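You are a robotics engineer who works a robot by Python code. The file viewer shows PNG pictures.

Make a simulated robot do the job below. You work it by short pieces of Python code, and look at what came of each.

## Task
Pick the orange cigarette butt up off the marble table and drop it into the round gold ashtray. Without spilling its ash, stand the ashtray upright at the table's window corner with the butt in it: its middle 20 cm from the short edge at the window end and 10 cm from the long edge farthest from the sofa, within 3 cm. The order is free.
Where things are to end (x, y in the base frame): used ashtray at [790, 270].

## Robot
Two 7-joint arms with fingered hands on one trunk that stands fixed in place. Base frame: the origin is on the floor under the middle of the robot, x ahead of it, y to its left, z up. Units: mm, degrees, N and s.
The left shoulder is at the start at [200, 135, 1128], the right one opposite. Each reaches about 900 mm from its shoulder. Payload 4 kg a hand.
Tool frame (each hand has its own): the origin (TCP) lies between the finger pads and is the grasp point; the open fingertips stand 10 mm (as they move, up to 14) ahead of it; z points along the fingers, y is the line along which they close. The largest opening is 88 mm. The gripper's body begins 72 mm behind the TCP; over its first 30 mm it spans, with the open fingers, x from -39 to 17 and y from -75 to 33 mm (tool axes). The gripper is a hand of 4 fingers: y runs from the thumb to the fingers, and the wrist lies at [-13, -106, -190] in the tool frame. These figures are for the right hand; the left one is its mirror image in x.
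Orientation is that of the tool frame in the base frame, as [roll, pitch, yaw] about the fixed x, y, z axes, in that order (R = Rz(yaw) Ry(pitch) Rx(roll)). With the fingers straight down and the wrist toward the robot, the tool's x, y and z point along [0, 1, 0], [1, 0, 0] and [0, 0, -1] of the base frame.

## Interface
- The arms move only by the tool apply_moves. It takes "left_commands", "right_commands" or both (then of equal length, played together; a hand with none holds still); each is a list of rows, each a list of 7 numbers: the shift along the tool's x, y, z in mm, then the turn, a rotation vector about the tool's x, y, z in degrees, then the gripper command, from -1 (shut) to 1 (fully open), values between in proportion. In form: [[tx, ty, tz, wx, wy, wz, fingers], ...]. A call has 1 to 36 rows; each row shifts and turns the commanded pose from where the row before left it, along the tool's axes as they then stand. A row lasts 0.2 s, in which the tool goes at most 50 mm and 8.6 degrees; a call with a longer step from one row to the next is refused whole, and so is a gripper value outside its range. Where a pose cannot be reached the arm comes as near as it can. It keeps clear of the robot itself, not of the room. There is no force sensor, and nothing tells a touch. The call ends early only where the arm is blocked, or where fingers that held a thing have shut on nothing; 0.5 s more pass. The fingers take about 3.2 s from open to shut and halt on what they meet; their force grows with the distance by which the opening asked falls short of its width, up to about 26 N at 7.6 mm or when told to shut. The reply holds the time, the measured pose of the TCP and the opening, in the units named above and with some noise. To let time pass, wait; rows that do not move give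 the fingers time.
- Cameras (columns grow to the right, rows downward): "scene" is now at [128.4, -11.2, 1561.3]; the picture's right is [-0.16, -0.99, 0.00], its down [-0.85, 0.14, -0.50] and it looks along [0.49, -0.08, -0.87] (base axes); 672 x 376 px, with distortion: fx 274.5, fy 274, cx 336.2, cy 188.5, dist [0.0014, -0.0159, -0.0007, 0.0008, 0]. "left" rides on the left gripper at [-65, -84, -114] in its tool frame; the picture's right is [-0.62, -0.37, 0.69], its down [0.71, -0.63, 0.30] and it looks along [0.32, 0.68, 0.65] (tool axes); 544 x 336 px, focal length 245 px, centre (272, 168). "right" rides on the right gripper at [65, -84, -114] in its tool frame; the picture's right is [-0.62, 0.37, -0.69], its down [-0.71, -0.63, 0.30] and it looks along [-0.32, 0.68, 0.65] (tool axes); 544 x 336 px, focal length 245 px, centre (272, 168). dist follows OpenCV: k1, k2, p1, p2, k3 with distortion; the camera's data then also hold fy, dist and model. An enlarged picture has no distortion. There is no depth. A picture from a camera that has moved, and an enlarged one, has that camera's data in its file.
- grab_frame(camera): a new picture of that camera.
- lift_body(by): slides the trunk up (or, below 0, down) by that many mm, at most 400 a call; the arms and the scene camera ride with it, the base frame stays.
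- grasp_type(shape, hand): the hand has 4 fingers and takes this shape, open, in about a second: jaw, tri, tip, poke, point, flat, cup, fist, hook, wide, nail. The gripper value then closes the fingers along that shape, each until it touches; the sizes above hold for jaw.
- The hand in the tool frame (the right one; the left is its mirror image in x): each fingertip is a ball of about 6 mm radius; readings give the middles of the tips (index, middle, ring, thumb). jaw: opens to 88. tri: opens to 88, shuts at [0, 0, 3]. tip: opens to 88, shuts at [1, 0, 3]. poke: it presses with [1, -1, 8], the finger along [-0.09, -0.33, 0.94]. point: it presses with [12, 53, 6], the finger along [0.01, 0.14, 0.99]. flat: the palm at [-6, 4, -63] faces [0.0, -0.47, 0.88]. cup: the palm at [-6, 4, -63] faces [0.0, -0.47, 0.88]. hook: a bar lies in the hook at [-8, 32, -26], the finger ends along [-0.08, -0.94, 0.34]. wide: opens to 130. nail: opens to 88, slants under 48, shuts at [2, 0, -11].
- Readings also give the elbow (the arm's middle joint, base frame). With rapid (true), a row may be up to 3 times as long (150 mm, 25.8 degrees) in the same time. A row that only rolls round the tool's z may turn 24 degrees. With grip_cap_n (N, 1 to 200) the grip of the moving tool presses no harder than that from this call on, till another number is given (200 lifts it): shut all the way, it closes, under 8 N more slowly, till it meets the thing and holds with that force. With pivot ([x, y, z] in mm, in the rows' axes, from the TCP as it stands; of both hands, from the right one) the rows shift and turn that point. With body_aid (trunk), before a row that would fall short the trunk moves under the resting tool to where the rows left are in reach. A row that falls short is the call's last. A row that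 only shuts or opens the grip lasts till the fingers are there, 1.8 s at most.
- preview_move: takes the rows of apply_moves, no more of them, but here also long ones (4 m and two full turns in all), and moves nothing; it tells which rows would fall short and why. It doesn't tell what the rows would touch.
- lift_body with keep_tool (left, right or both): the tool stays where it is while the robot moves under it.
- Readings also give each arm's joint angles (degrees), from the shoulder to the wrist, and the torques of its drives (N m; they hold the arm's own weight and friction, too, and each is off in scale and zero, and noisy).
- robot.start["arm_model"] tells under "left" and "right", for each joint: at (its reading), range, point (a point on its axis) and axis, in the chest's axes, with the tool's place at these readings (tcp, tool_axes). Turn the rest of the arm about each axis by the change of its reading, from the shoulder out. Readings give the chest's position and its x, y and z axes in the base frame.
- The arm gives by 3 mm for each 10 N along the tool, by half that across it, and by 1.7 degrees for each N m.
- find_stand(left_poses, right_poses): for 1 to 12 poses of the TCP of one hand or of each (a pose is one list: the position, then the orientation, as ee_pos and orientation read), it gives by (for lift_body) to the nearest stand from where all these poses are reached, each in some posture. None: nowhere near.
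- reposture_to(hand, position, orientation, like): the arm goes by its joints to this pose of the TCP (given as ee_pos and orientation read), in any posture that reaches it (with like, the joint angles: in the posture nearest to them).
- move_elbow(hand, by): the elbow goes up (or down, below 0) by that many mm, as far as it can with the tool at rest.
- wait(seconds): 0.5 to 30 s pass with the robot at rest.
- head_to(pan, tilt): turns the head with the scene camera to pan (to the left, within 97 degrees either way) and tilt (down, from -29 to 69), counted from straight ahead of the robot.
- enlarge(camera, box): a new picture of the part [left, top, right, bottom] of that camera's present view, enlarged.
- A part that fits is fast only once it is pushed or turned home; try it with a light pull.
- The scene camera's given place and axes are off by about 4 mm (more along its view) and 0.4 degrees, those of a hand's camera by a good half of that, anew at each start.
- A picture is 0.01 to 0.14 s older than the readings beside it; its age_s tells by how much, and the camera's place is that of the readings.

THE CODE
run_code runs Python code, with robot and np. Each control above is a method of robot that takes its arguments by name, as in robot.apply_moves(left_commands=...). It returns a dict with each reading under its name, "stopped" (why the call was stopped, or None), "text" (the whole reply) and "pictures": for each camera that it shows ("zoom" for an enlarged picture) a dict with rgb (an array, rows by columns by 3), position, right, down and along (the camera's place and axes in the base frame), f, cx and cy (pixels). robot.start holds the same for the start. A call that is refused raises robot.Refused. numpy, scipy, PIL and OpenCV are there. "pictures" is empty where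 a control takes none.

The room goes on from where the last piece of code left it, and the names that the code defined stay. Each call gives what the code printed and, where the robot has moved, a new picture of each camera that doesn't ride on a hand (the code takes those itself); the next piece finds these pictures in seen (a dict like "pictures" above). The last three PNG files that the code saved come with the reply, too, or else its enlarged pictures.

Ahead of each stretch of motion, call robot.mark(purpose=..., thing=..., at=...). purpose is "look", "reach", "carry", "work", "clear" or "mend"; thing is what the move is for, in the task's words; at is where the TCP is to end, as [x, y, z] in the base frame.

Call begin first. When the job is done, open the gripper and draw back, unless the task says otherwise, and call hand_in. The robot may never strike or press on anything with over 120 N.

Request:
begin()

```text
The code runs in /workdir/runs/start0.
time: 0.0
left_ee_pos: [591.0, 122.4, 1047.3]
left_orientation: [-179.8, 0.0, 89.9]
left_opening: 87.6
left_shape: jaw
left_fingertips: [[-5.4, 49.7, 2.3], [9.1, 50.5, 3.1], [23.3, 50.3, 0.1], [0.4, -50.2, 0.7]]
left_joint angles: [-0.3, 6.0, -0.4, 140.0, -1.5, -3.0, 1.4]
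left_joint torques: [-0.36, -8.64, 0.25, -4.49, 0.08, -0.51, 0.0]
left_elbow: [272.8, 137.8, 1484.4]
right_ee_pos: [517.8, -371.4, 1047.7]
right_orientation: [-179.9, 0.0, 90.1]
right_opening: 87.5
right_shape: jaw
right_fingertips: [[5.4, 49.5, 2.3], [-8.8, 49.6, 3.1], [-23.7, 49.3, -0.3], [-0.5, -49.8, 0.7]]
right_joint angles: [44.9, 11.7, -5.4, 132.3, 72.3, 30.1, -113.0]
right_joint torques: [-0.4, -9.39, 0.23, -4.43, 0.21, 0.28, -0.04]
right_elbow: [274.1, -213.2, 1470.1]
trunk travel left (down, up): [-583.0, 187.0]
chest position: [201.0, -0.2, 1126.3]
chest axes: [[1.0, -0.0002, -0.0012], [0.0002, 1.0, 0.0002], [0.0012, -0.0002, 1.0]]
head pan, tilt: [-9.3, 59.9]
at 0 s; pictures: scene
```

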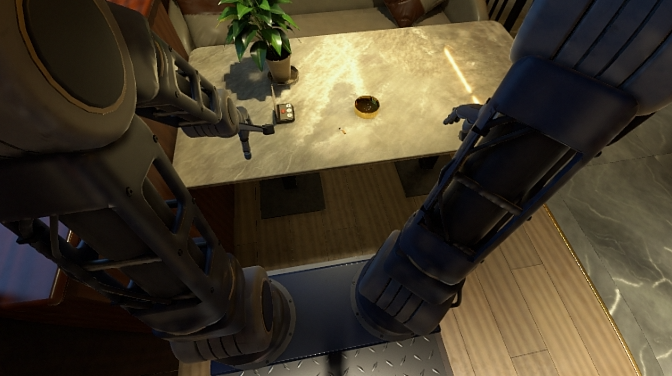

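```python
import json
from PIL import Image
s=robot.start
print(s.keys())
print(s['arm_model'])
p=s['pictures']['scene']
print({k:v for k,v in p.items() if k!='rgb'})
r1=robot.enlarge(camera='scene',box=[300,80,412,150])
r2=robot.enlarge(camera='scene',box=[150,0,400,200])
r3=robot.enlarge(camera='scene',box=[150,0,540,220])
for i,r in enumerate([r1,r2,r3]):
    z=r['pictures']['zoom'];print({k:v for k,v in z.items() if k!='rgb'},z['rgb'].shape)
```

```text
dict_keys(['stopped', 'text', 'time', 'left_ee_pos', 'left_orientation', 'left_opening', 'left_shape', 'left_fingertips', 'left_joint angles', 'left_joint torques', 'left_elbow', 'right_ee_pos', 'right_orientation', 'right_opening', 'right_shape', 'right_fingertips', 'right_joint angles', 'right_joint torques', 'right_elbow', 'trunk travel left (down, up)', 'chest position', 'chest axes', 'head pan, tilt', 'pictures', 'arm_model'])
{'left': {'at': [-0.32, 6.02, -0.38, 140.01, -1.46, -3.03, 1.42], 'range': [[-124.0, 124.0], [-84.0, 118.0], [-147.0, 147.0], [2.0, 147.0], [-164.0, 164.0], [-115.0, 115.0], [-172.0, 172.0]], 'point': [[-1.2, 135.2, -149.5], [-1.4, 135.2, 0.5], [9.8, 135.2, 108.0], [72.8, 135.1, 355.1], [160.7, 135.2, 291.1], [282.4, 135.4, 111.0], [324.6, 135.4, 55.2]], 'axis': [[-0.0012, 0.0002, 1.0], [0.0057, 1.0, -0.0002], [-0.1036, 0.0004, -0.9946], [-0.001, 1.0, 0.0005], [-0.5599, -0.001, 0.8286], [0.0201, 0.9997, 0.0148], [-0.6029, 0.0003, 0.7978]], 'slides': [False, False, False, False, False, False, False], 'tcp': [388.6, 122.8, -78.6], 'tool_axes': [[0.0003, 1.0, -0.0002], [1.0, -0.0003, 0.0013], [0.0013, -0.0002, -1.0]]}, 'right': {'at': [44.93, 11.72, -5.35, 132.32, 72.31, 30.06, -112.98], 'range': [[-124.0, 124.0], [-84.0, 118.0], [-147.0, 147.0], [2.0, 147.0], [-164.0, 164.0], [-115.0, 115.0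], [-172.0, 172.0]], 'point': [[-1.2, -134.8, -149.5], [-1.4, -134.8, 0.5], [14.1, -150.3, 106.4], [73.2, -214.4, 346.0], [130.1, -284.3, 285.2], [209.5, -384.5, 109.5], [251.7, -384.6, 53.6]], 'axis': [[0.0012, -0.0002, -1.0], [0.7062, 0.708, 0.0007], [0.1427, -0.1433, 0.9793], [0.7678, 0.6404, -0.0182], [0.3657, -0.4614, -0.8083], [0.7344, -0.3904, 0.5551], [0.6029, -0.0003, -0.7978]], 'slides': [False, False, False, False, False, False, False], 'tcp': [315.7, -372.0, -80.2], 'tool_axes': [[0.0002, 1.0, -0.0002], [1.0, -0.0002, 0.0013], [0.0013, -0.0002, -1.0]]}}
{'position': array([ 128.4,  -11.2, 1561.3]), 'right': array([-0.1622, -0.9868,  0.    ]), 'down': array([-0.8539,  0.1404, -0.5011]), 'along': array([ 0.4945, -0.0813, -0.8654]), 'f': 274.5, 'cx': 336.2, 'cy': 188.5, 'fy': 274.0, 'dist': array([ 0.0014, -0.0159, -0.0007,  0.0008,  0.    ]), 'model': 'radial', 'age_s': 0.04}
{'position': array([ 128.4,  -11.2, 1561.3]), 'right': array([-0.1622, -0.9868,  0.    ]), 'down': array([-0.8539,  0.1404, -0.5011]), 'along': array([ 0.4945, -0.0813, -0.8654]), 'f': 1477.0, 'cx': 229.6, 'cy': 584.8, 'age_s': 0.04} (378, 672, 3)
{'position': array([ 128.4,  -11.2, 1561.3]), 'right': array([-0.1622, -0.9868,  0.    ]), 'down': array([-0.8539,  0.1404, -0.5011]), 'along': array([ 0.4945, -0.0813, -0.8654]), 'f': 511.0, 'cx': 452.4, 'cy': 355.9, 'age_s': 0.04} (378, 672, 3)
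{'position': array([ 128.4,  -11.2, 1561.3]), 'right': array([-0.1622, -0.9868,  0.    ]), 'down': array([-0.8539,  0.1404, -0.5011]), 'along': array([ 0.4945, -0.0813, -0.8654]), 'f': 464.6, 'cx': 321.1, 'cy': 323.7, 'age_s': 0.04} (378, 672, 3)
at 0 s; pictures: 002_zoom.png, 003_zoom.png, 004_zoom.png
```

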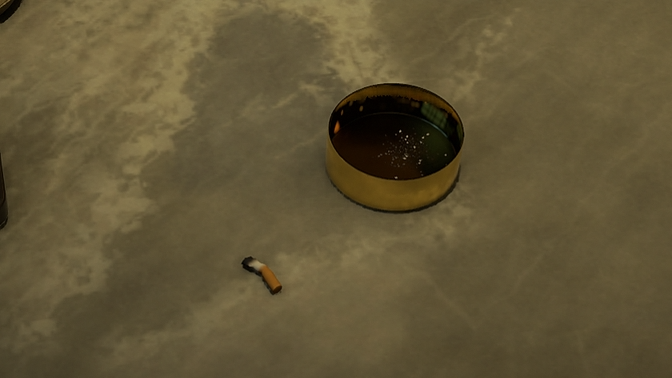

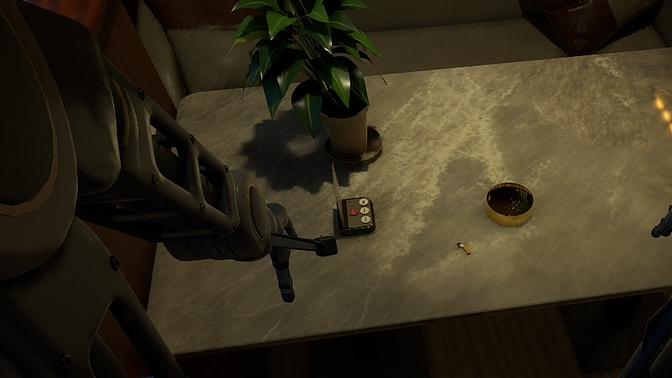

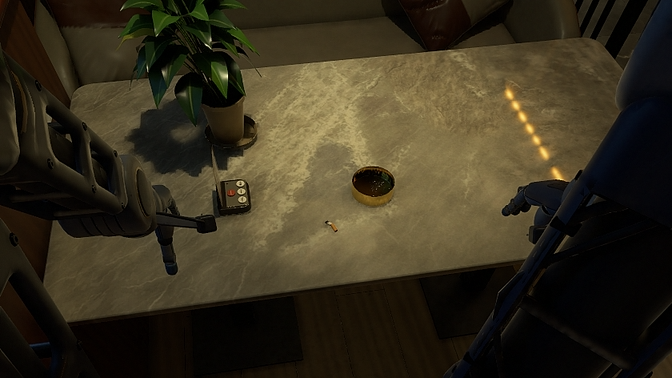

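```python
def info(z): return {k:v for k,v in z.items() if k!='rgb'}
Z1,Z2,Z3=[r['pictures']['zoom'] for r in (r1,r2,r3)]
L0=robot.grab_frame(camera='left')['pictures']['left']
R0=robot.grab_frame(camera='right')['pictures']['right']
print(info(L0));print(info(R0))
def save(p,name,sc=2):
    im=Image.fromarray(p['rgb'] if isinstance(p,dict) else p)
    im=im.resize((int(im.width*sc),int(im.height*sc)),Image.LANCZOS);im.save(name)
save(L0,'L0.png');save(R0,'R0.png')
```

```text
{'position': array([ 507.4,   57.4, 1163.3]), 'right': array([-0.37  , -0.618 , -0.6936]), 'down': array([-0.6294,  0.7159, -0.3021]), 'along': array([ 0.6833,  0.3248, -0.6539]), 'f': 245.1, 'cx': 272.0, 'cy': 168.0, 'age_s': 0.047}
{'position': array([ 434.5, -308.4, 1161.8]), 'right': array([ 0.3697, -0.6187,  0.6932]), 'down': array([-0.6296, -0.7155, -0.3029]), 'along': array([ 0.6834, -0.3244, -0.6541]), 'f': 245.1, 'cx': 272.0, 'cy': 168.0, 'age_s': 0.042}
at 0 s; pictures: L0.png, R0.png
```

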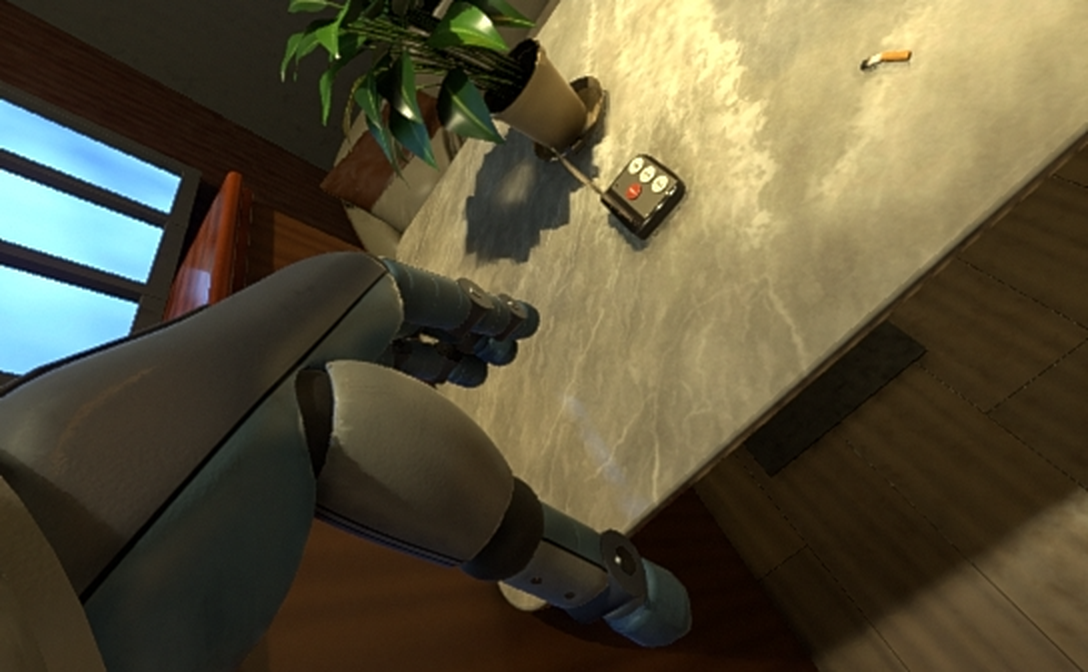

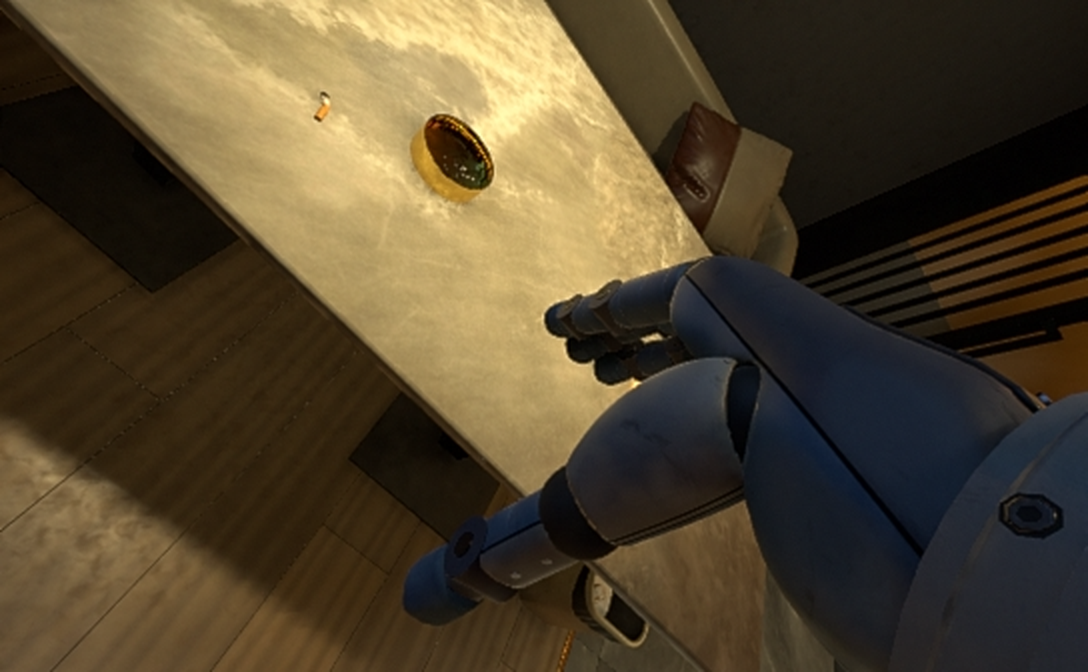

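```python
ZL=robot.enlarge(camera='left',box=[398,2,488,58])['pictures']['zoom']
ZR=robot.enlarge(camera='right',box=[140,25,260,105])['pictures']['zoom']
ZS=robot.enlarge(camera='scene',box=[320,88,400,143])['pictures']['zoom']
for z,n in((ZL,'ZL'),(ZR,'ZR'),(ZS,'ZS')):
    print(info(z),z['rgb'].shape);save(z,n+'.png',2)
```

```text
{'position': array([ 507.4,   57.4, 1163.3]), 'right': array([-0.37  , -0.618 , -0.6936]), 'down': array([-0.6294,  0.7159, -0.3021]), 'along': array([ 0.6833,  0.3248, -0.6539]), 'f': 1470.7, 'cx': -754.0, 'cy': 996.0, 'age_s': 0.047} (336, 544, 3)
{'position': array([ 434.5, -308.4, 1161.8]), 'right': array([ 0.3697, -0.6187,  0.6932]), 'down': array([-0.6296, -0.7155, -0.3029]), 'along': array([ 0.6834, -0.3244, -0.6541]), 'f': 1029.5, 'cx': 574.4, 'cy': 600.6, 'age_s': 0.042} (336, 544, 3)
{'position': array([ 128.4,  -11.2, 1561.3]), 'right': array([-0.1622, -0.9868,  0.    ]), 'down': array([-0.8539,  0.1404, -0.5011]), 'along': array([ 0.4945, -0.0813, -0.8654]), 'f': 1879.2, 'cx': 173.4, 'cy': 689.0, 'age_s': 0.04} (378, 672, 3)
at 0 s; pictures: ZL.png, ZR.png, ZS.png
```

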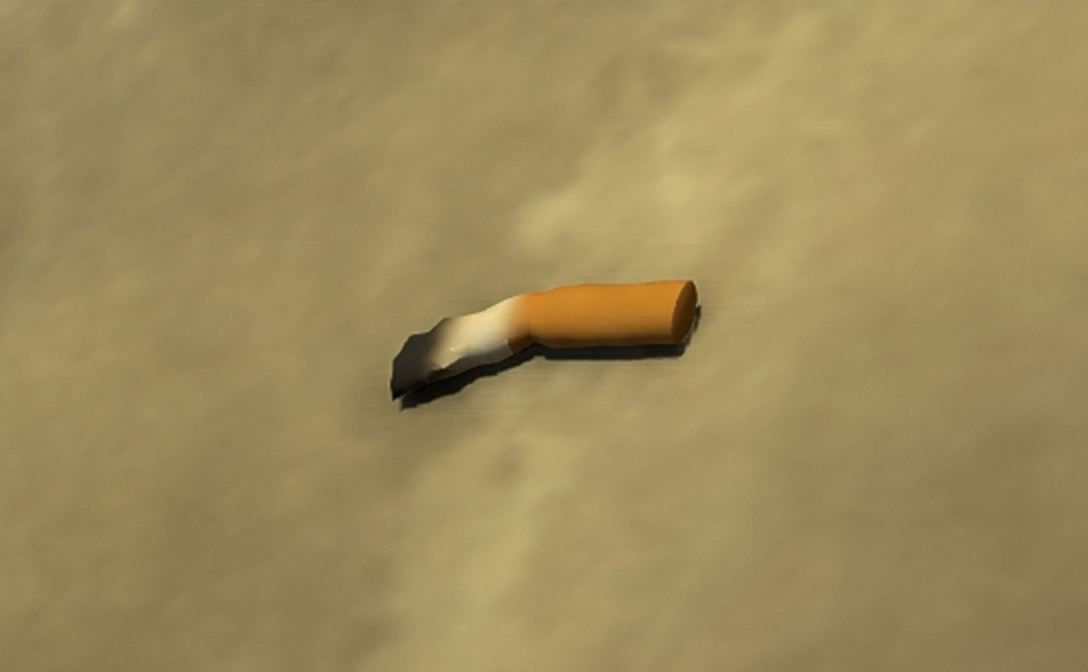

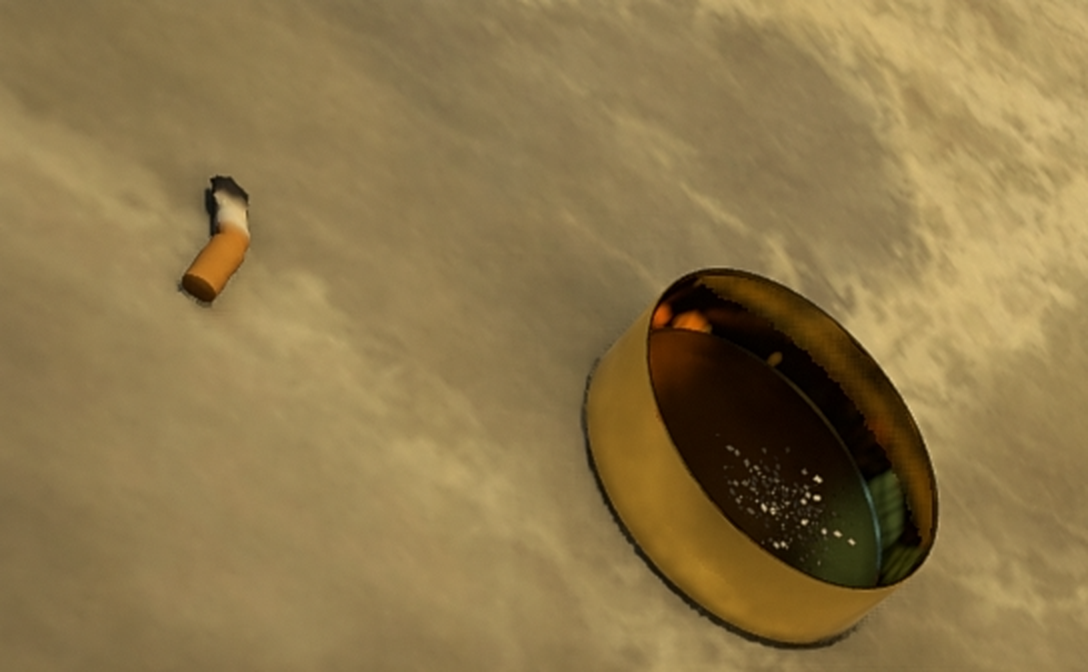

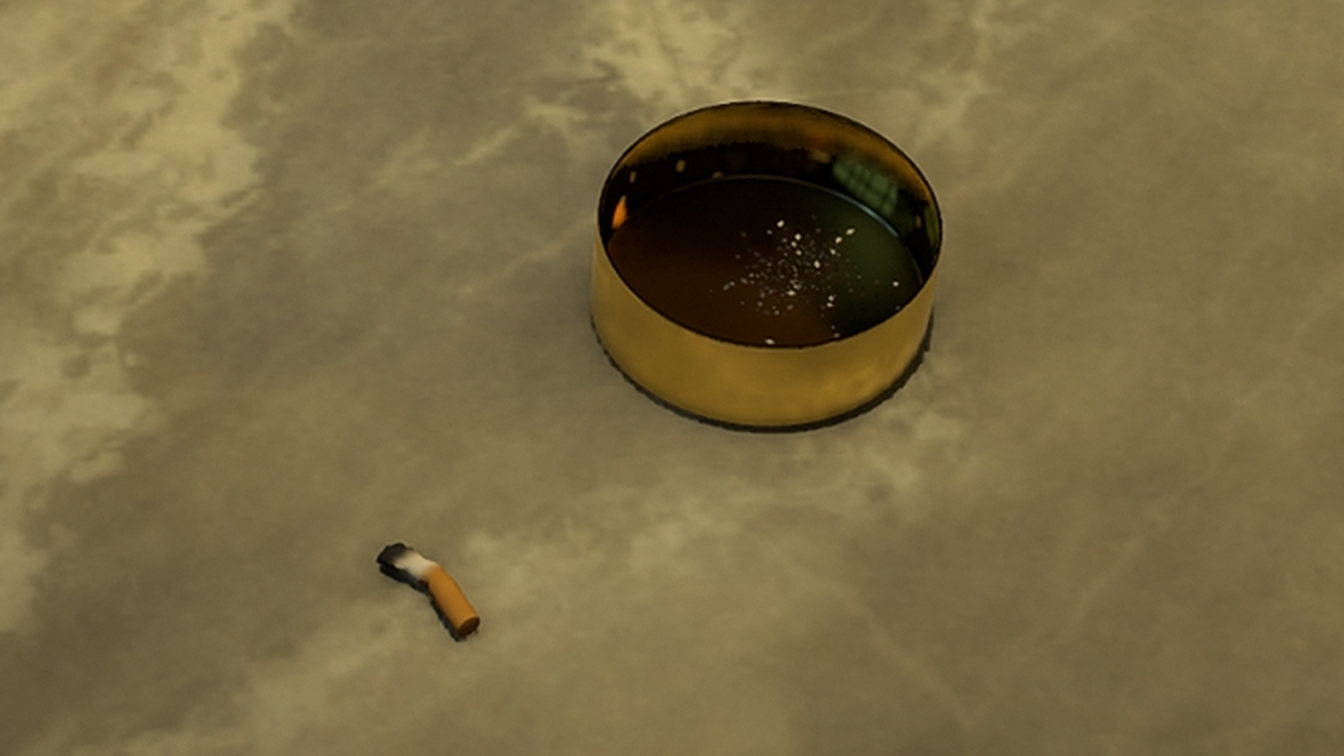

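```python
import cv2
from scipy.spatial.transform import Rotation as Rot, Slerp
from scipy.optimize import least_squares
def ray(p,u,v,sc=1):
    u=(u+.5)/sc-.5;v=(v+.5)/sc-.5
    if 'dist' in p:
        K=np.array([[p['f'],0,p['cx']],[0,p['fy'],p['cy']],[0,0,1]])
        x,y=cv2.undistortPoints(np.array([[[u,v]]],float),K,np.array(p['dist'])).ravel()
    else: x=(u-p['cx'])/p['f'];y=(v-p['cy'])/p['f']
    d=np.array(p['right'])*x+np.array(p['down'])*y+np.array(p['along'])
    return np.array(p['position'],float),d/np.linalg.norm(d)
def tri(rs):
    A=np.zeros((3,3));b=np.zeros(3)
    for o,d in rs:
        M=np.eye(3)-np.outer(d,d);A+=M;b+=M@o
    X=np.linalg.solve(A,b)
    return X.round(1),[round(float(np.linalg.norm(np.cross(X-o,d))),1) for o,d in rs]
def onz(r,z):
    o,d=r;return o+d*(z-o[2])/d[2]
def proj(p,X,sc=1):
    X=np.atleast_2d(X)-np.array(p['position'])
    z=X@np.array(p['along'])
    u=X@np.array(p['right'])/z*p['f']+p['cx'];v=X@np.array(p['down'])/z*p.get('fy',p['f'])+p['cy']
    return (np.c_[u,v]+.5)*sc-.5
for n,a,b,c in [('filter end',(684,311),(198,288),(468,626)),('bend',(520,322),(231,236),(431,573)),('ash',(400,372),(222,182),(385,553))]:
    rs=[ray(ZL,*a,2),ray(ZR,*b,2),ray(ZS,*c,2)]
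    print(n,tri(rs),tri(rs[:2]))
rimS=[(598,218),(606,180),(640,137),(700,108),(760,100),(830,111),(890,145),(928,188),(942,235),(930,278),(890,318),(840,340),(780,348),(720,338),(660,312),(615,268)]
rimR=[(648,342),(655,304),(680,278),(720,268),(770,280),(830,317),(880,368),(920,434),(938,505),(930,553),(900,584),(860,588),(810,577),(760,545),(710,497),(670,430),(653,385)]
botS=[(594,322),(620,368),(670,404),(720,421),(780,427),(840,416),(890,388),(925,343)]
botR=[(588,410),(596,465),(630,530),(680,587),(740,628),(800,644),(840,635)]
def res(x):
    cx,cy,zt,r,zb=x;e=[]
    for P,pts,z in((ZS,rimS,zt),(ZR,rimR,zt),(ZS,botS,zb),(ZR,botR,zb)):
        for q in pts:
            X=onz(ray(P,*q,2),z);e.append(np.hypot(X[0]-cx,X[1]-cy)-r)
    return e
f=least_squares(res,[850,-200,780,40,750]);print(f.x,np.round(f.fun,1))
```

```text
filter end (array([ 829.6, -167.2,  745.3]), [3.6, 3.0, 6.1]) (array([ 827.6, -170.2,  745.8]), [0.7, 0.7])
bend (array([ 850.2, -160. ,  745.3]), [3.6, 3.1, 6.1]) (array([ 847.9, -162.9,  745.8]), [0.8, 0.8])
ash (array([ 859.9, -148.3,  745.7]), [3.7, 3.0, 6.1]) (array([ 857.5, -151.3,  746.5]), [1.0, 1.0])
[ 332.24079619 -173.67797808 1240.00636942  141.93602998 1213.20005613] [ 12.3  16.7  20.2  20.3  17.9  12.2   3.9  -4.6 -12.2 -17.8 -20.9 -20.5
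 -17.3 -11.7  -4.    4.8   6.9   8.3   8.7   8.1   6.2   2.8  -1.1  -5.5
  -9.5 -11.3 -11.4 -10.   -7.6  -4.5  -1.    2.9   5.1  19.6  11.4   2.7
  -3.2  -8.3 -10.7  -9.6  -4.6   7.8   6.8   4.8   2.5   0.   -2.2  -3.6]
at 0 s; pictures: none, as the robot has not moved
```

```python
for zb in (738,742,746):
  for nm,P,rim,bot in(('S',ZS,rimS,botS),('R',ZR,rimR,botR)):
    def res(x):
        cx,cy,zt,r=x;e=[]
        for pts,z in((rim,zt),(bot,zb)):
            for q in pts:
                X=onz(ray(P,*q,2),z);e.append(np.hypot(X[0]-cx,X[1]-cy)-r)
        return e
    f=least_squares(res,[900,-280,780,45]);print(zb,nm,f.x.round(1),np.abs(f.fun).max().round(1))
for n,q in dict(nl=(67,322),nl2=(44,300),n2=(300,290),n3=(520,261),fl=(78,86),l2=(50,250),fr=(600,39),box1=(219,215),box2=(251,211),box3=(248,180),pot=(230,140)).items():
    print(n,onz(ray(Z3,*q),742).round())
for q in [(1088,128),(900,290),(640,520),(400,245),(642,240),(686,190)]:
    print(q,onz(ray(L0,*q,2),742).round())
for q in [(20,5),(250,237),(510,483)]:
    print(q,onz(ray(R0,*q,2),742).round())
a=robot.enlarge(camera='scene',box=[160,70,330,200])['pictures']['zoom'];save(a,'a.png')
b=robot.enlarge(camera='left',box=[200,0,400,130])['pictures']['zoom'];save(b,'b.png')
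```

```text
738 S [ 950.6 -273.2  770.3   51. ] 1.3
738 R [ 945.6 -279.5  769.5   50.5] 0.8
742 S [ 946.6 -271.9  774.2   50.7] 1.3
742 R [ 940.8 -279.8  773.2   50. ] 0.8
746 S [ 942.7 -270.6  778.    50.5] 1.3
746 R [ 936.  -280.1  776.9   49.6] 0.8
nl [685. 423. 742.]
nl2 [748. 477. 742.]
n2 [686. -57. 742.]
n3 [ 683. -548.  742.]
fl [1496.  477.  742.]
l2 [884. 481. 742.]
fr [ 1479. -1126.   742.]
box1 [928. 101. 742.]
box2 [928.  26. 742.]
box3 [1033.   24.  742.]
pot [1189.   58.  742.]
(1088, 128) [ 683. -159.  742.]
(900, 290) [685. -14. 742.]
(640, 520) [683. 278. 742.]
(400, 245) [1483.  458.  742.]
(642, 240) [929.  92. 742.]
(686, 190) [929.  20. 742.]
(20, 5) [686. -19. 742.]
(250, 237) [ 680. -228.  742.]
(510, 483) [ 683. -570.  742.]
at 0 s; pictures: a.png, b.png
```

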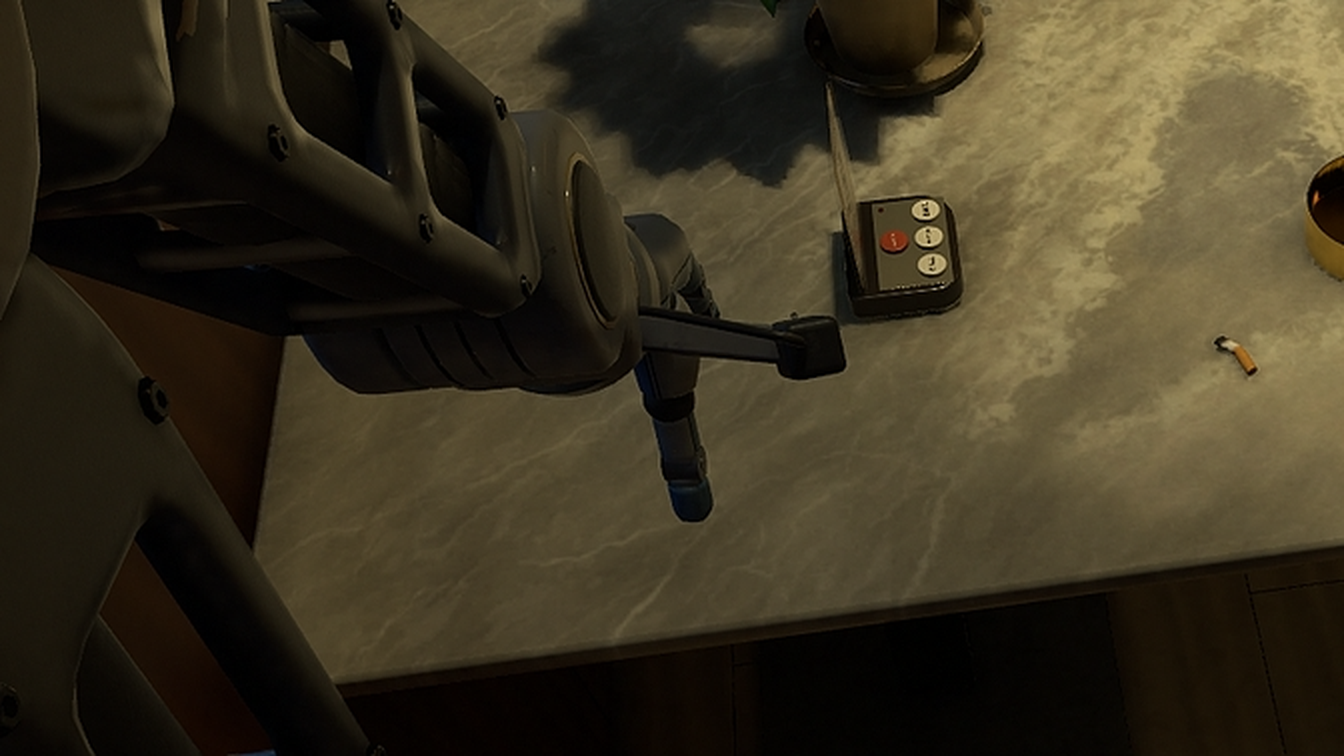

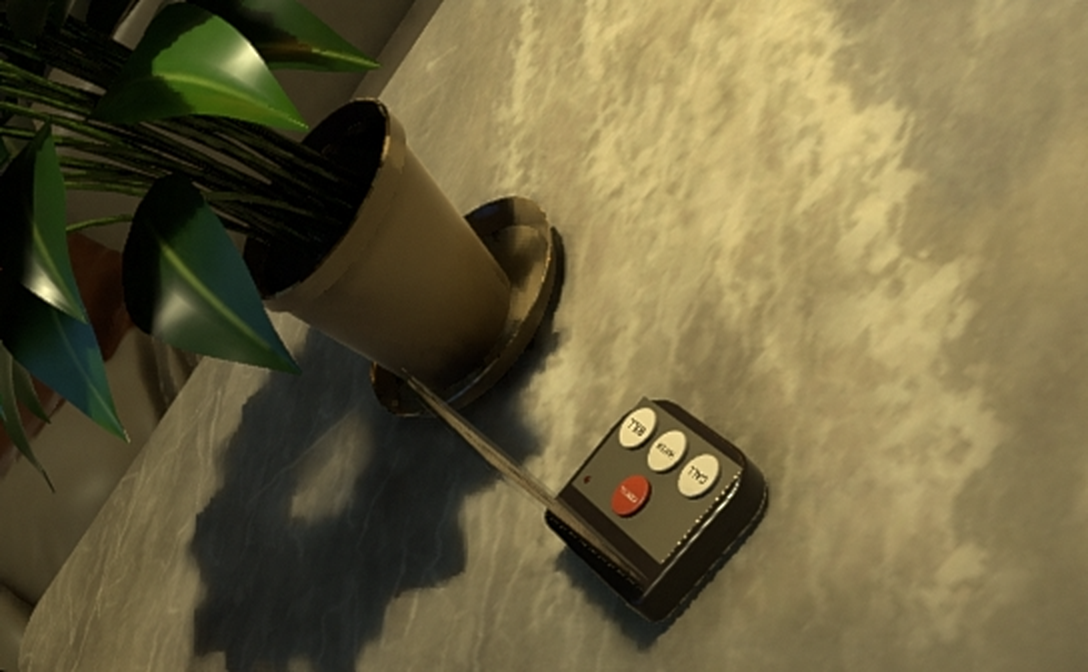

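```python
def ori(ydir): return [180,0,90+ydir]
poses=[[841,-165,745]+ori(-65),[942,-279,800]+ori(-20),[942,-279,755]+ori(-10),[942,-279,830]+ori(-10),[790,270,755]+ori(30),[790,270,850]+ori(30)]
print(robot.find_stand(right_poses=poses)['text'])
for q in poses: print(q,robot.find_stand(right_poses=[q])['text'])
S0=s['pictures']['scene']
g=(np.clip(S0['rgb']/255.,0,1)**0.55*255).astype(np.uint8);save(g,'S0.png',2)
a=robot.enlarge(camera='scene',box=[0,150,300,376])['pictures']['zoom'];save((np.clip(a['rgb']/255.,0,1)**0.55*255).astype(np.uint8),'a.png')
g=(np.clip(L0['rgb']/255.,0,1)**0.55*255).astype(np.uint8);save(g,'L0.png',2)
```

```text
by: None
[841, -165, 745, 180, 0, 25] by: -200.0
[942, -279, 800, 180, 0, 70] by: None
[942, -279, 755, 180, 0, 80] by: None
[942, -279, 830, 180, 0, 80] by: None
[790, 270, 755, 180, 0, 120] by: -200.0
[790, 270, 850, 180, 0, 120] by: -100.0
at 0 s; pictures: scene, S0.png, a.png, L0.png
```

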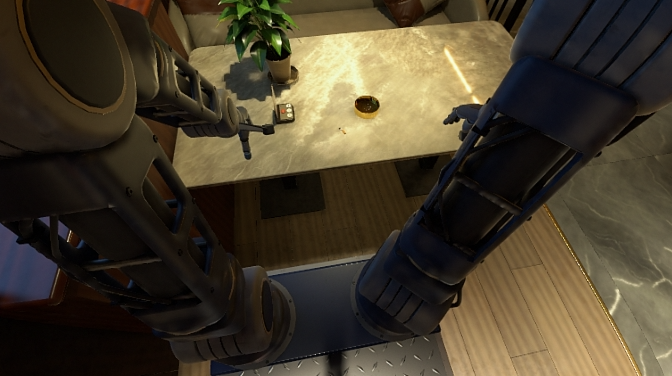

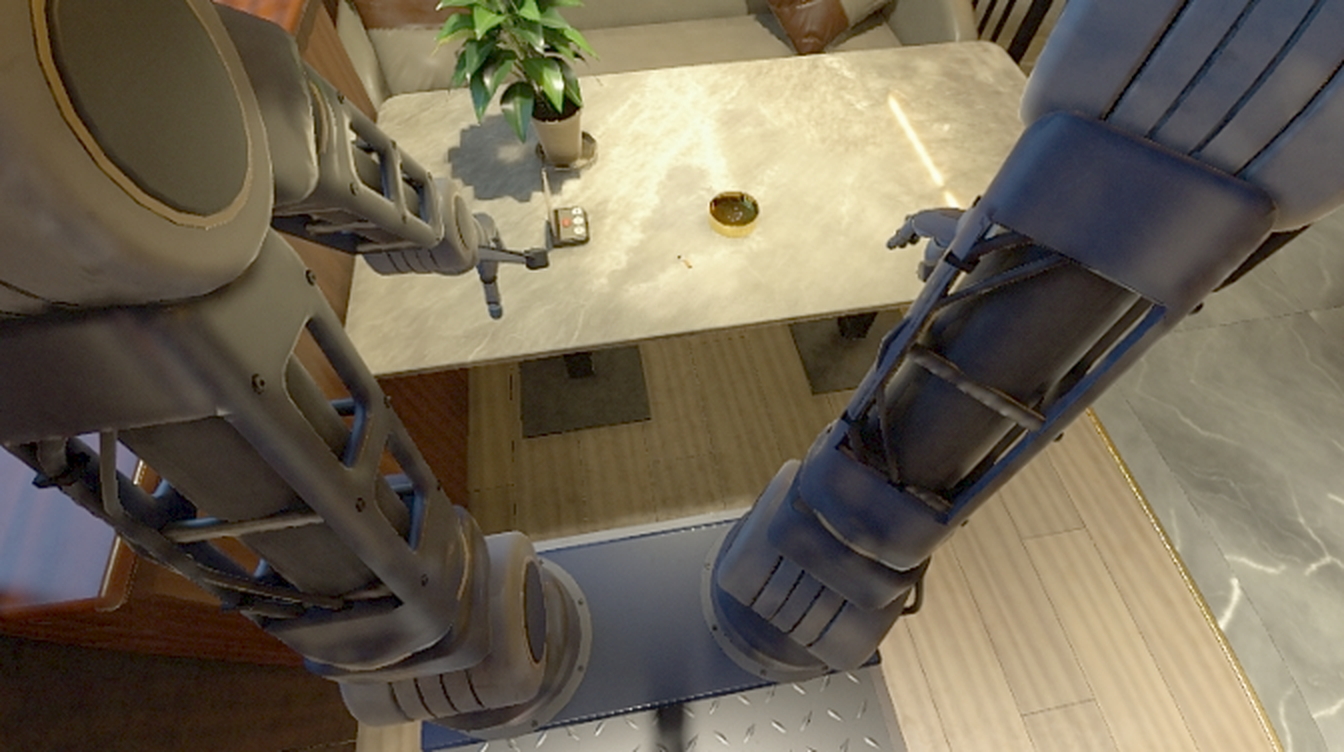

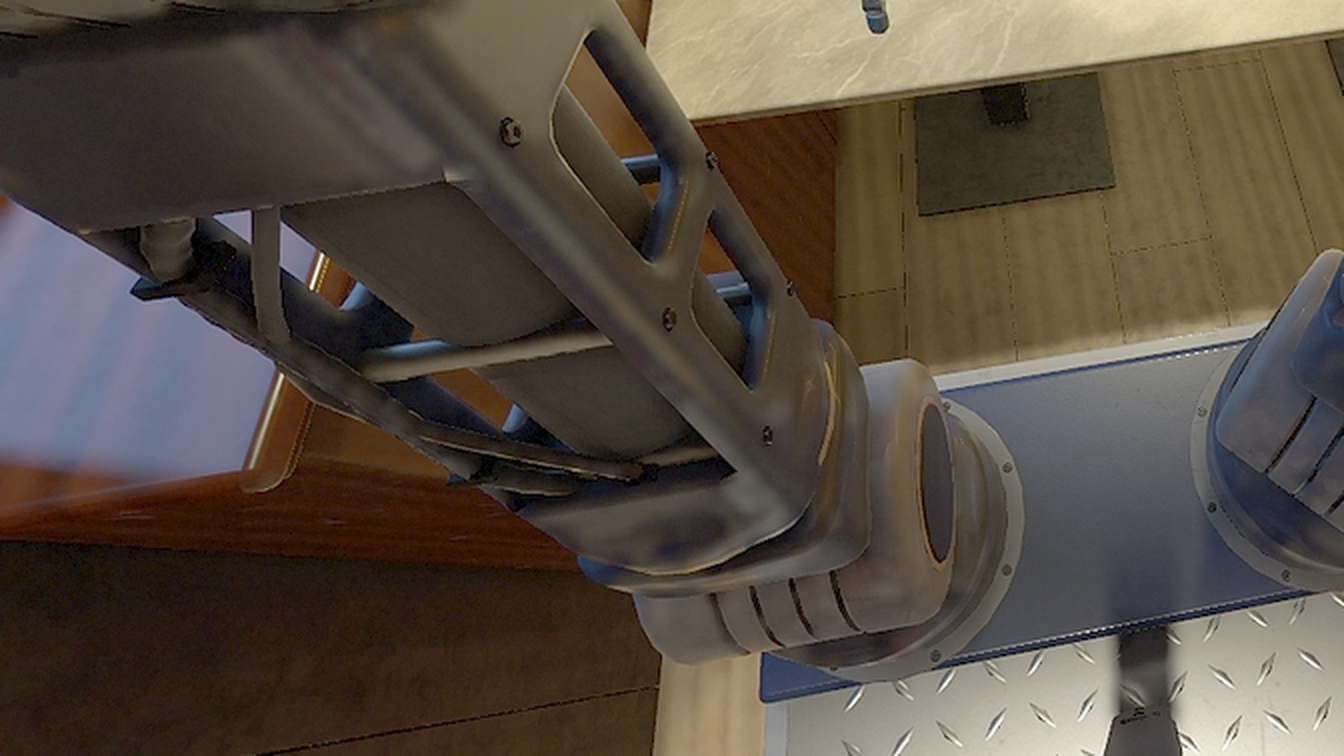

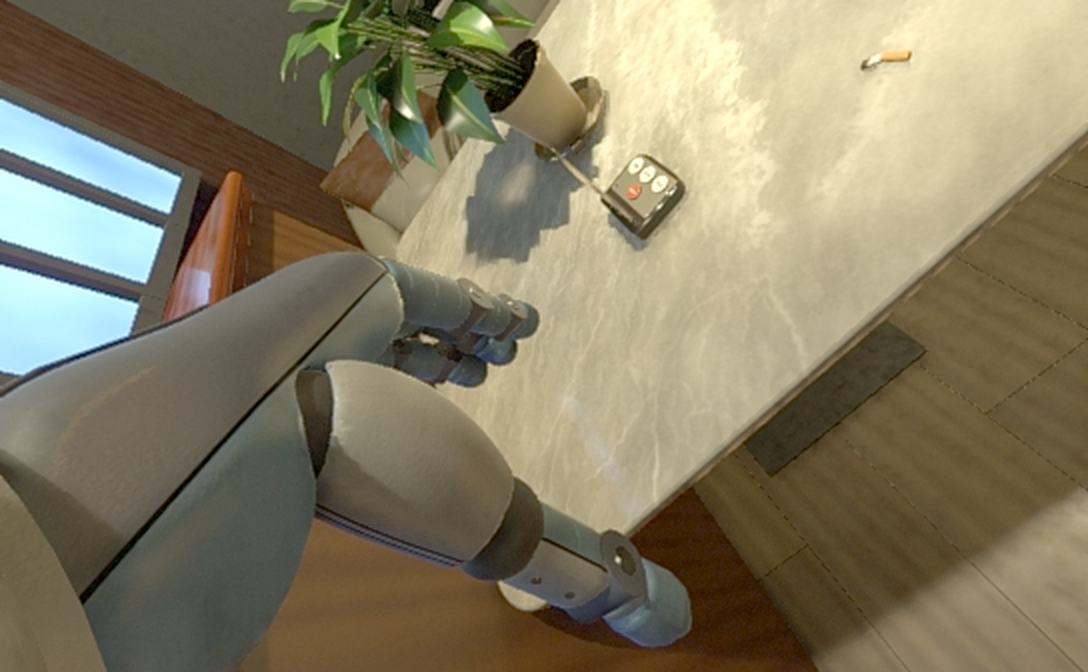

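```python
AM=s['arm_model']
def Rof(o): return Rot.from_euler('xyz',o,degrees=True)
def fk(hand,q,chest=np.array([201,-0.2,1126.3])):
    m=AM[hand];R=np.eye(3);t=np.zeros(3);pts=[]
    for i in range(7):
        a=np.array(m['axis'][i]);a=a/np.linalg.norm(a);p=np.array(m['point'][i])
        pts.append(R@p+t+chest)
        Ri=Rot.from_rotvec(a*np.radians(q[i]-m['at'][i])).as_matrix()
        t=t+R@(p-Ri@p);R=R@Ri
    return R@np.array(m['tcp'])+t+chest,R@np.array(m['tool_axes']).T,np.array(pts)
def ik(hand,P,R,q0,chest):
    lo,hi=np.array(AM[hand]['range']).T
    def r(q):
        p,Rq,_=fk(hand,q,chest)
        return np.r_[p-P,Rot.from_matrix(R.as_matrix().T@Rq).as_rotvec(degrees=True)*3,(q-q0)*0.01]
    f=least_squares(r,np.clip(q0,lo+1,hi-1),bounds=(lo,hi));return f.x,np.linalg.norm(f.fun[:6])
def row(p0,R0,p1,R1,g):
    return list(map(float,np.r_[R0.inv().apply(np.array(p1,float)-p0),(R0.inv()*R1).as_rotvec(degrees=True),g]))
p0=np.array(s['right_ee_pos']);Rr0=Rof(s['right_orientation'])
for q in poses:
    print(q)
    for dz in (0,-150):
        x,e=ik('right',np.array(q[:3]),Rof(q[3:]),np.array([10,60,0,60,0,0,0.]),np.array([201,0,1126+dz]));print('  ',dz,x.round(),round(e,1))
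    print(robot.preview_move(right_commands=[row(p0,Rr0,q[:3],Rof(q[3:]),1)])['text'])
```

```text
[841, -165, 745, 180, 0, 25]
   0 [-27.  87. -43.  63.  11.  31.  79.] 0.0
   -150 [-29.  68. -44.  73.   7.  36.  73.] 0.0
every row is in reach
right fingertips at the last pose, as now bent (base frame): [[866.0, -209.0, 743.0], [854.0, -216.0, 742.0], [841.0, -222.0, 745.0], [820.0, -121.0, 744.0]]
[942, -279, 800, 180, 0, 70]
   0 [ 8. 83. -9. 40.  1. 20. 13.] 0.0
   -150 [ 8. 66. -8. 49.  0. 29. 11.] 0.0
every row is in reach
right fingertips at the last pose, as now bent (base frame): [[990.0, -293.0, 798.0], [986.0, -306.0, 797.0], [981.0, -319.0, 800.0], [895.0, -263.0, 799.0]]
[942, -279, 755, 180, 0, 80]
   0 [13. 91.  2. 31.  0. 21. -4.] 0.0
   -150 [13. 70.  2. 48.  0. 25. -3.] 0.0
every row is in reach
right fingertips at the last pose, as now bent (base frame): [[991.0, -284.0, 753.0], [990.0, -298.0, 752.0], [987.0, -312.0, 755.0], [893.0, -272.0, 754.0]]
[942, -279, 830, 180, 0, 80]
   0 [13. 79.  2. 43. -0. 21. -3.] 0.0
   -150 [13. 64.  2. 48.  0. 32. -3.] 0.0
every row is in reach
right fingertips at the last pose, as now bent (base frame): [[991.0, -284.0, 828.0], [990.0, -298.0, 827.0], [987.0, -312.0, 830.0], [893.0, -272.0, 829.0]]
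[790, 270, 755, 180, 0, 120]
   0 [-36.  81.  -4.  56.   0.   7.   6.] 0.0
   -150 [-35.  62.  -2.  66.  -4.  15.   8.] 0.0
every row is in reach
right fingertips at the last pose, as now bent (base frame): [[831.0, 297.0, 753.0], [839.0, 286.0, 752.0], [846.0, 274.0, 755.0], [748.0, 244.0, 753.0]]
[790, 270, 850, 180, 0, 120]
   0 [-36.  68.  -3.  64.  -2.  11.   7.] 0.0
   -150 [-34.  53.   0.  65.  -6.  24.   9.] 0.0
right hand would fall short: row 1 (row 1: the arm would meet the other arm; short by 175.0 mm and 7.0 degrees; the last pose is in reach with the trunk moved by -50.0 mm; with body_aid the robot looks for a place from which the rows are in reach)
right fingertips at the last pose, as now bent (base frame): [[831.0, 297.0, 848.0], [839.0, 286.0, 847.0], [846.0, 274.0, 850.0], [748.0, 244.0, 848.0]]
at 0 s; pictures: scene
```

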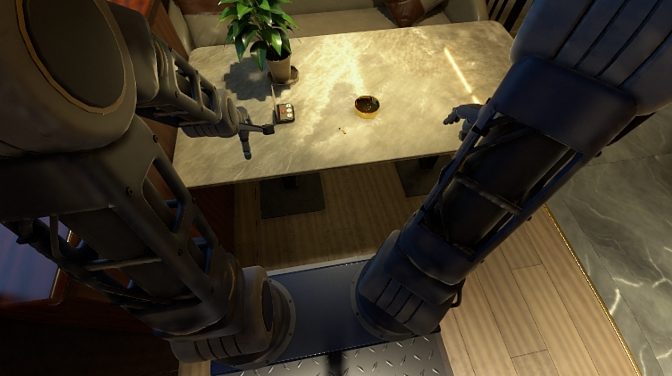

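```python
from scipy.interpolate import CubicSpline, PchipInterpolator
last=s
def pose(hand): return np.array(last[hand+'_ee_pos'],float),Rof(last[hand+'_orientation'])
def ease(n):
    t=np.arange(1,n+1)/n
    return 0.35*t+0.65*(3*t**2-2*t**3)
def bez(P,t):
    P=[np.array(p,float) for p in P]
    while len(P)>1: P=[(1-t)*a+t*b for a,b in zip(P[:-1],P[1:])]
    return P[0]
def path(hand,pts,R1,g0,g1,n,start=None):
    p,R=start or pose(hand);P=[p]+list(pts);sl=Slerp([0,1],Rot.concatenate([R,R1]));rows=[]
    for i,t in enumerate(ease(n)):
        t=min(t,1);q=bez(P,t);Rq=sl(t)
        rows.append(row(p,R,q,Rq,g0+(g1-g0)*min(1,(i+1)/(0.8*n))));p,R=q,Rq
    a=np.array(rows);print('max step',np.linalg.norm(a[:,:3],axis=1).max().round(1),np.linalg.norm(a[:,3:6],axis=1).max().round(1))
    return rows
def show(r,hand='right'):
    global last;last=r
    print({k:r[k] for k in r if k.startswith(hand) or k in('stopped','time','chest position')})
gv=lambda mm,mx=88:-1+2*mm/mx
robot.mark(purpose='reach',thing='orange cigarette butt',at=[841,-165,790])
show(robot.grasp_type(shape='nail',hand='right'))
rows=path('right',[[800,-190,960],[841,-165,790]],Rof(ori(-66)),1,gv(21),16)
pv=robot.preview_move(right_commands=rows)['text'];print(pv)
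if 'every row is in reach' in pv:
    show(robot.apply_moves(right_commands=rows))
    R1=robot.grab_frame(camera='right')['pictures']['right'];save(R1,'R1.png')
    L1=robot.grab_frame(camera='left')['pictures']['left'];save(L1,'L1.png')
```

```text
{'stopped': None, 'time': 0.9, 'right_ee_pos': [518.0, -371.4, 1047.8], 'right_orientation': [-179.9, 0.0, 90.1], 'right_opening': 88.2, 'right_shape': 'nail', 'right_fingertips': [[0.7, 49.7, 1.5], [-8.6, -2.7, -34.7], [-20.4, -6.2, -41.6], [-0.5, -49.8, 0.7]], 'right_joint angles': [44.9, 11.7, -5.4, 132.3, 72.1, 30.0, -112.8], 'right_joint torques': [-0.32, -9.3, 0.15, -4.46, 0.23, 0.25, -0.03], 'right_elbow': [274.1, -213.2, 1470.1], 'chest position': [201.0, -0.1, 1126.3]}
max step 42.0 5.5
every row is in reach
right fingertips at the last pose, as now bent (base frame): [[861.0, -211.0, 787.0], [832.0, -167.0, 824.0], [819.0, -170.0, 831.0], [821.0, -121.0, 788.0]]
{'stopped': None, 'time': 5.3, 'right_ee_pos': [842.3, -167.8, 790.6], 'right_orientation': [179.7, 0.0, 24.0], 'right_opening': 21.2, 'right_shape': 'nail', 'right_fingertips': [[1.2, 16.6, -10.6], [-6.8, -2.9, -39.9], [-21.7, -5.6, -45.7], [2.0, -17.5, -11.1]], 'right_joint angles': [-13.7, 73.3, -14.8, 67.8, 141.2, -36.5, -72.4], 'right_joint torques': [-0.27, -21.25, -1.87, -4.45, -0.39, -0.01, 0.02], 'right_elbow': [549.7, -59.6, 1199.0], "right joints allow a turn about the tool's z of": [40.0, -150.0], 'chest position': [201.4, 0.2, 1126.4]}
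at 5 s; pictures: scene, R1.png, L1.png
```

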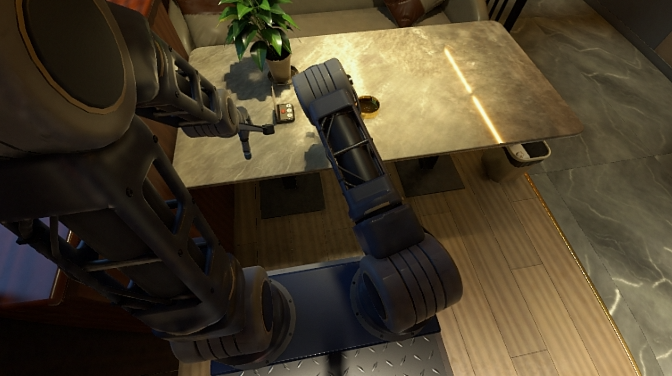

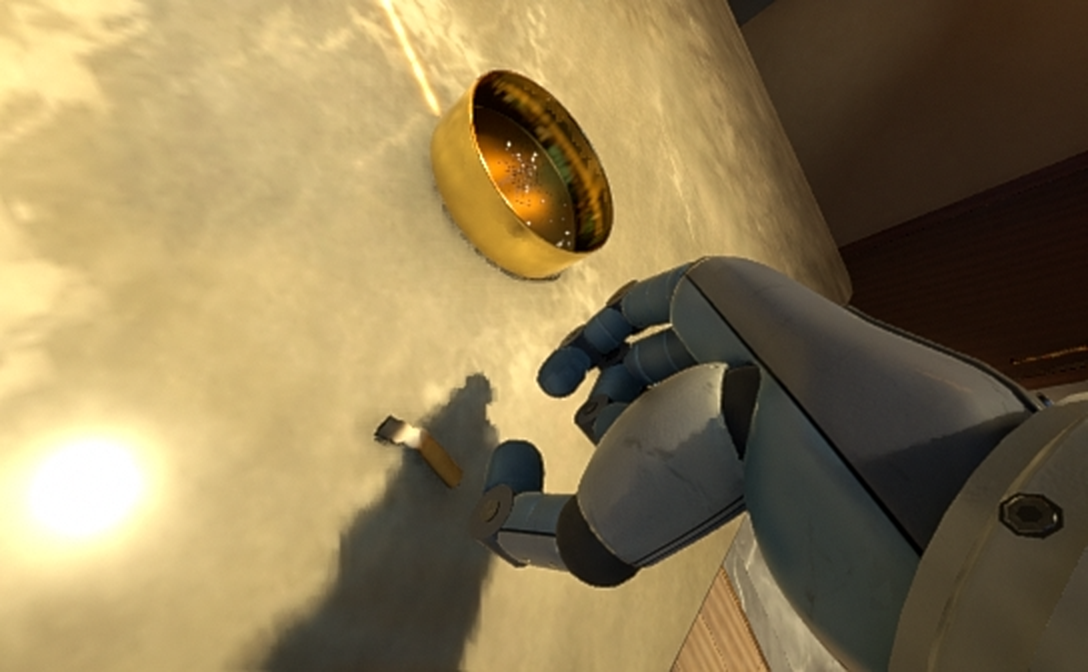

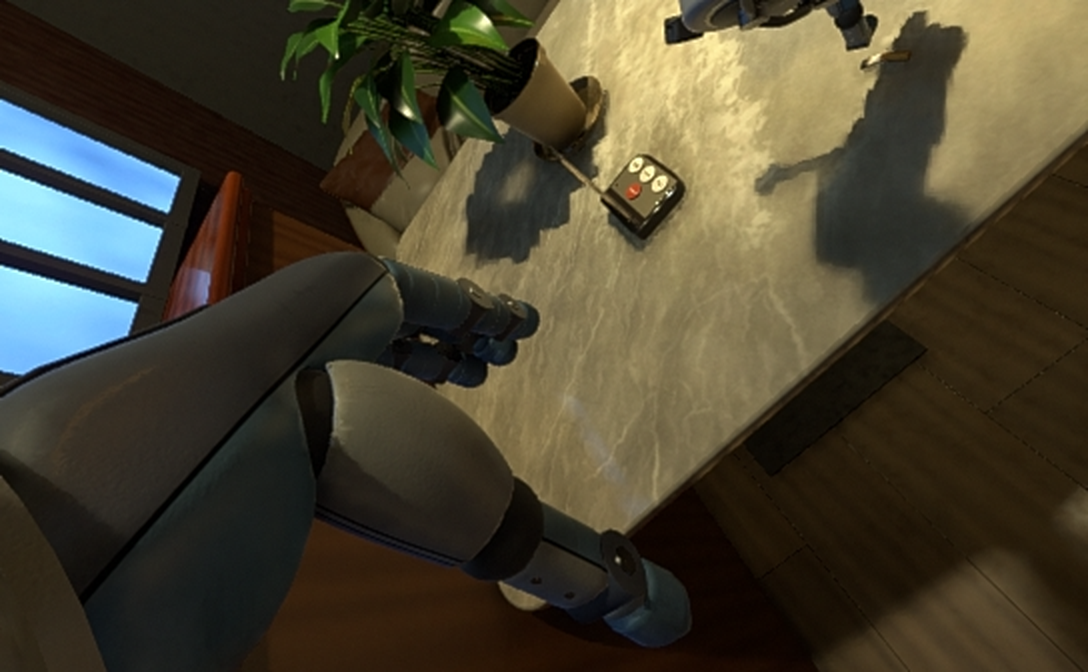

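```python
ZB=robot.enlarge(camera='right',box=[170,160,320,260])['pictures']['zoom'];save(ZB,'ZB.png')
ZA=robot.enlarge(camera='right',box=[190,25,340,150])['pictures']['zoom'];save(ZA,'ZA.png')
ZL2=robot.enlarge(camera='left',box=[398,0,488,56])['pictures']['zoom'];save(ZL2,'ZL2.png')
print(info(ZB),info(ZA),info(R1))
```

```text
{'position': array([867.7, -65.4, 905.9]), 'right': array([-0.4188, -0.5855,  0.6942]), 'down': array([-0.9079,  0.284 , -0.3082]), 'along': array([-0.0167, -0.7594, -0.6505]), 'f': 823.6, 'cx': 362.7, 'cy': 26.9, 'age_s': 0.047} {'position': array([867.7, -65.4, 905.9]), 'right': array([-0.4188, -0.5855,  0.6942]), 'down': array([-0.9079,  0.284 , -0.3082]), 'along': array([-0.0167, -0.7594, -0.6505]), 'f': 658.9, 'cx': 290.8, 'cy': 384.4, 'age_s': 0.047} {'position': array([867.7, -65.4, 905.9]), 'right': array([-0.4188, -0.5855,  0.6942]), 'down': array([-0.9079,  0.284 , -0.3082]), 'along': array([-0.0167, -0.7594, -0.6505]), 'f': 245.1, 'cx': 272.0, 'cy': 168.0, 'age_s': 0.047}
at 5 s; pictures: ZB.png, ZA.png, ZL2.png
```

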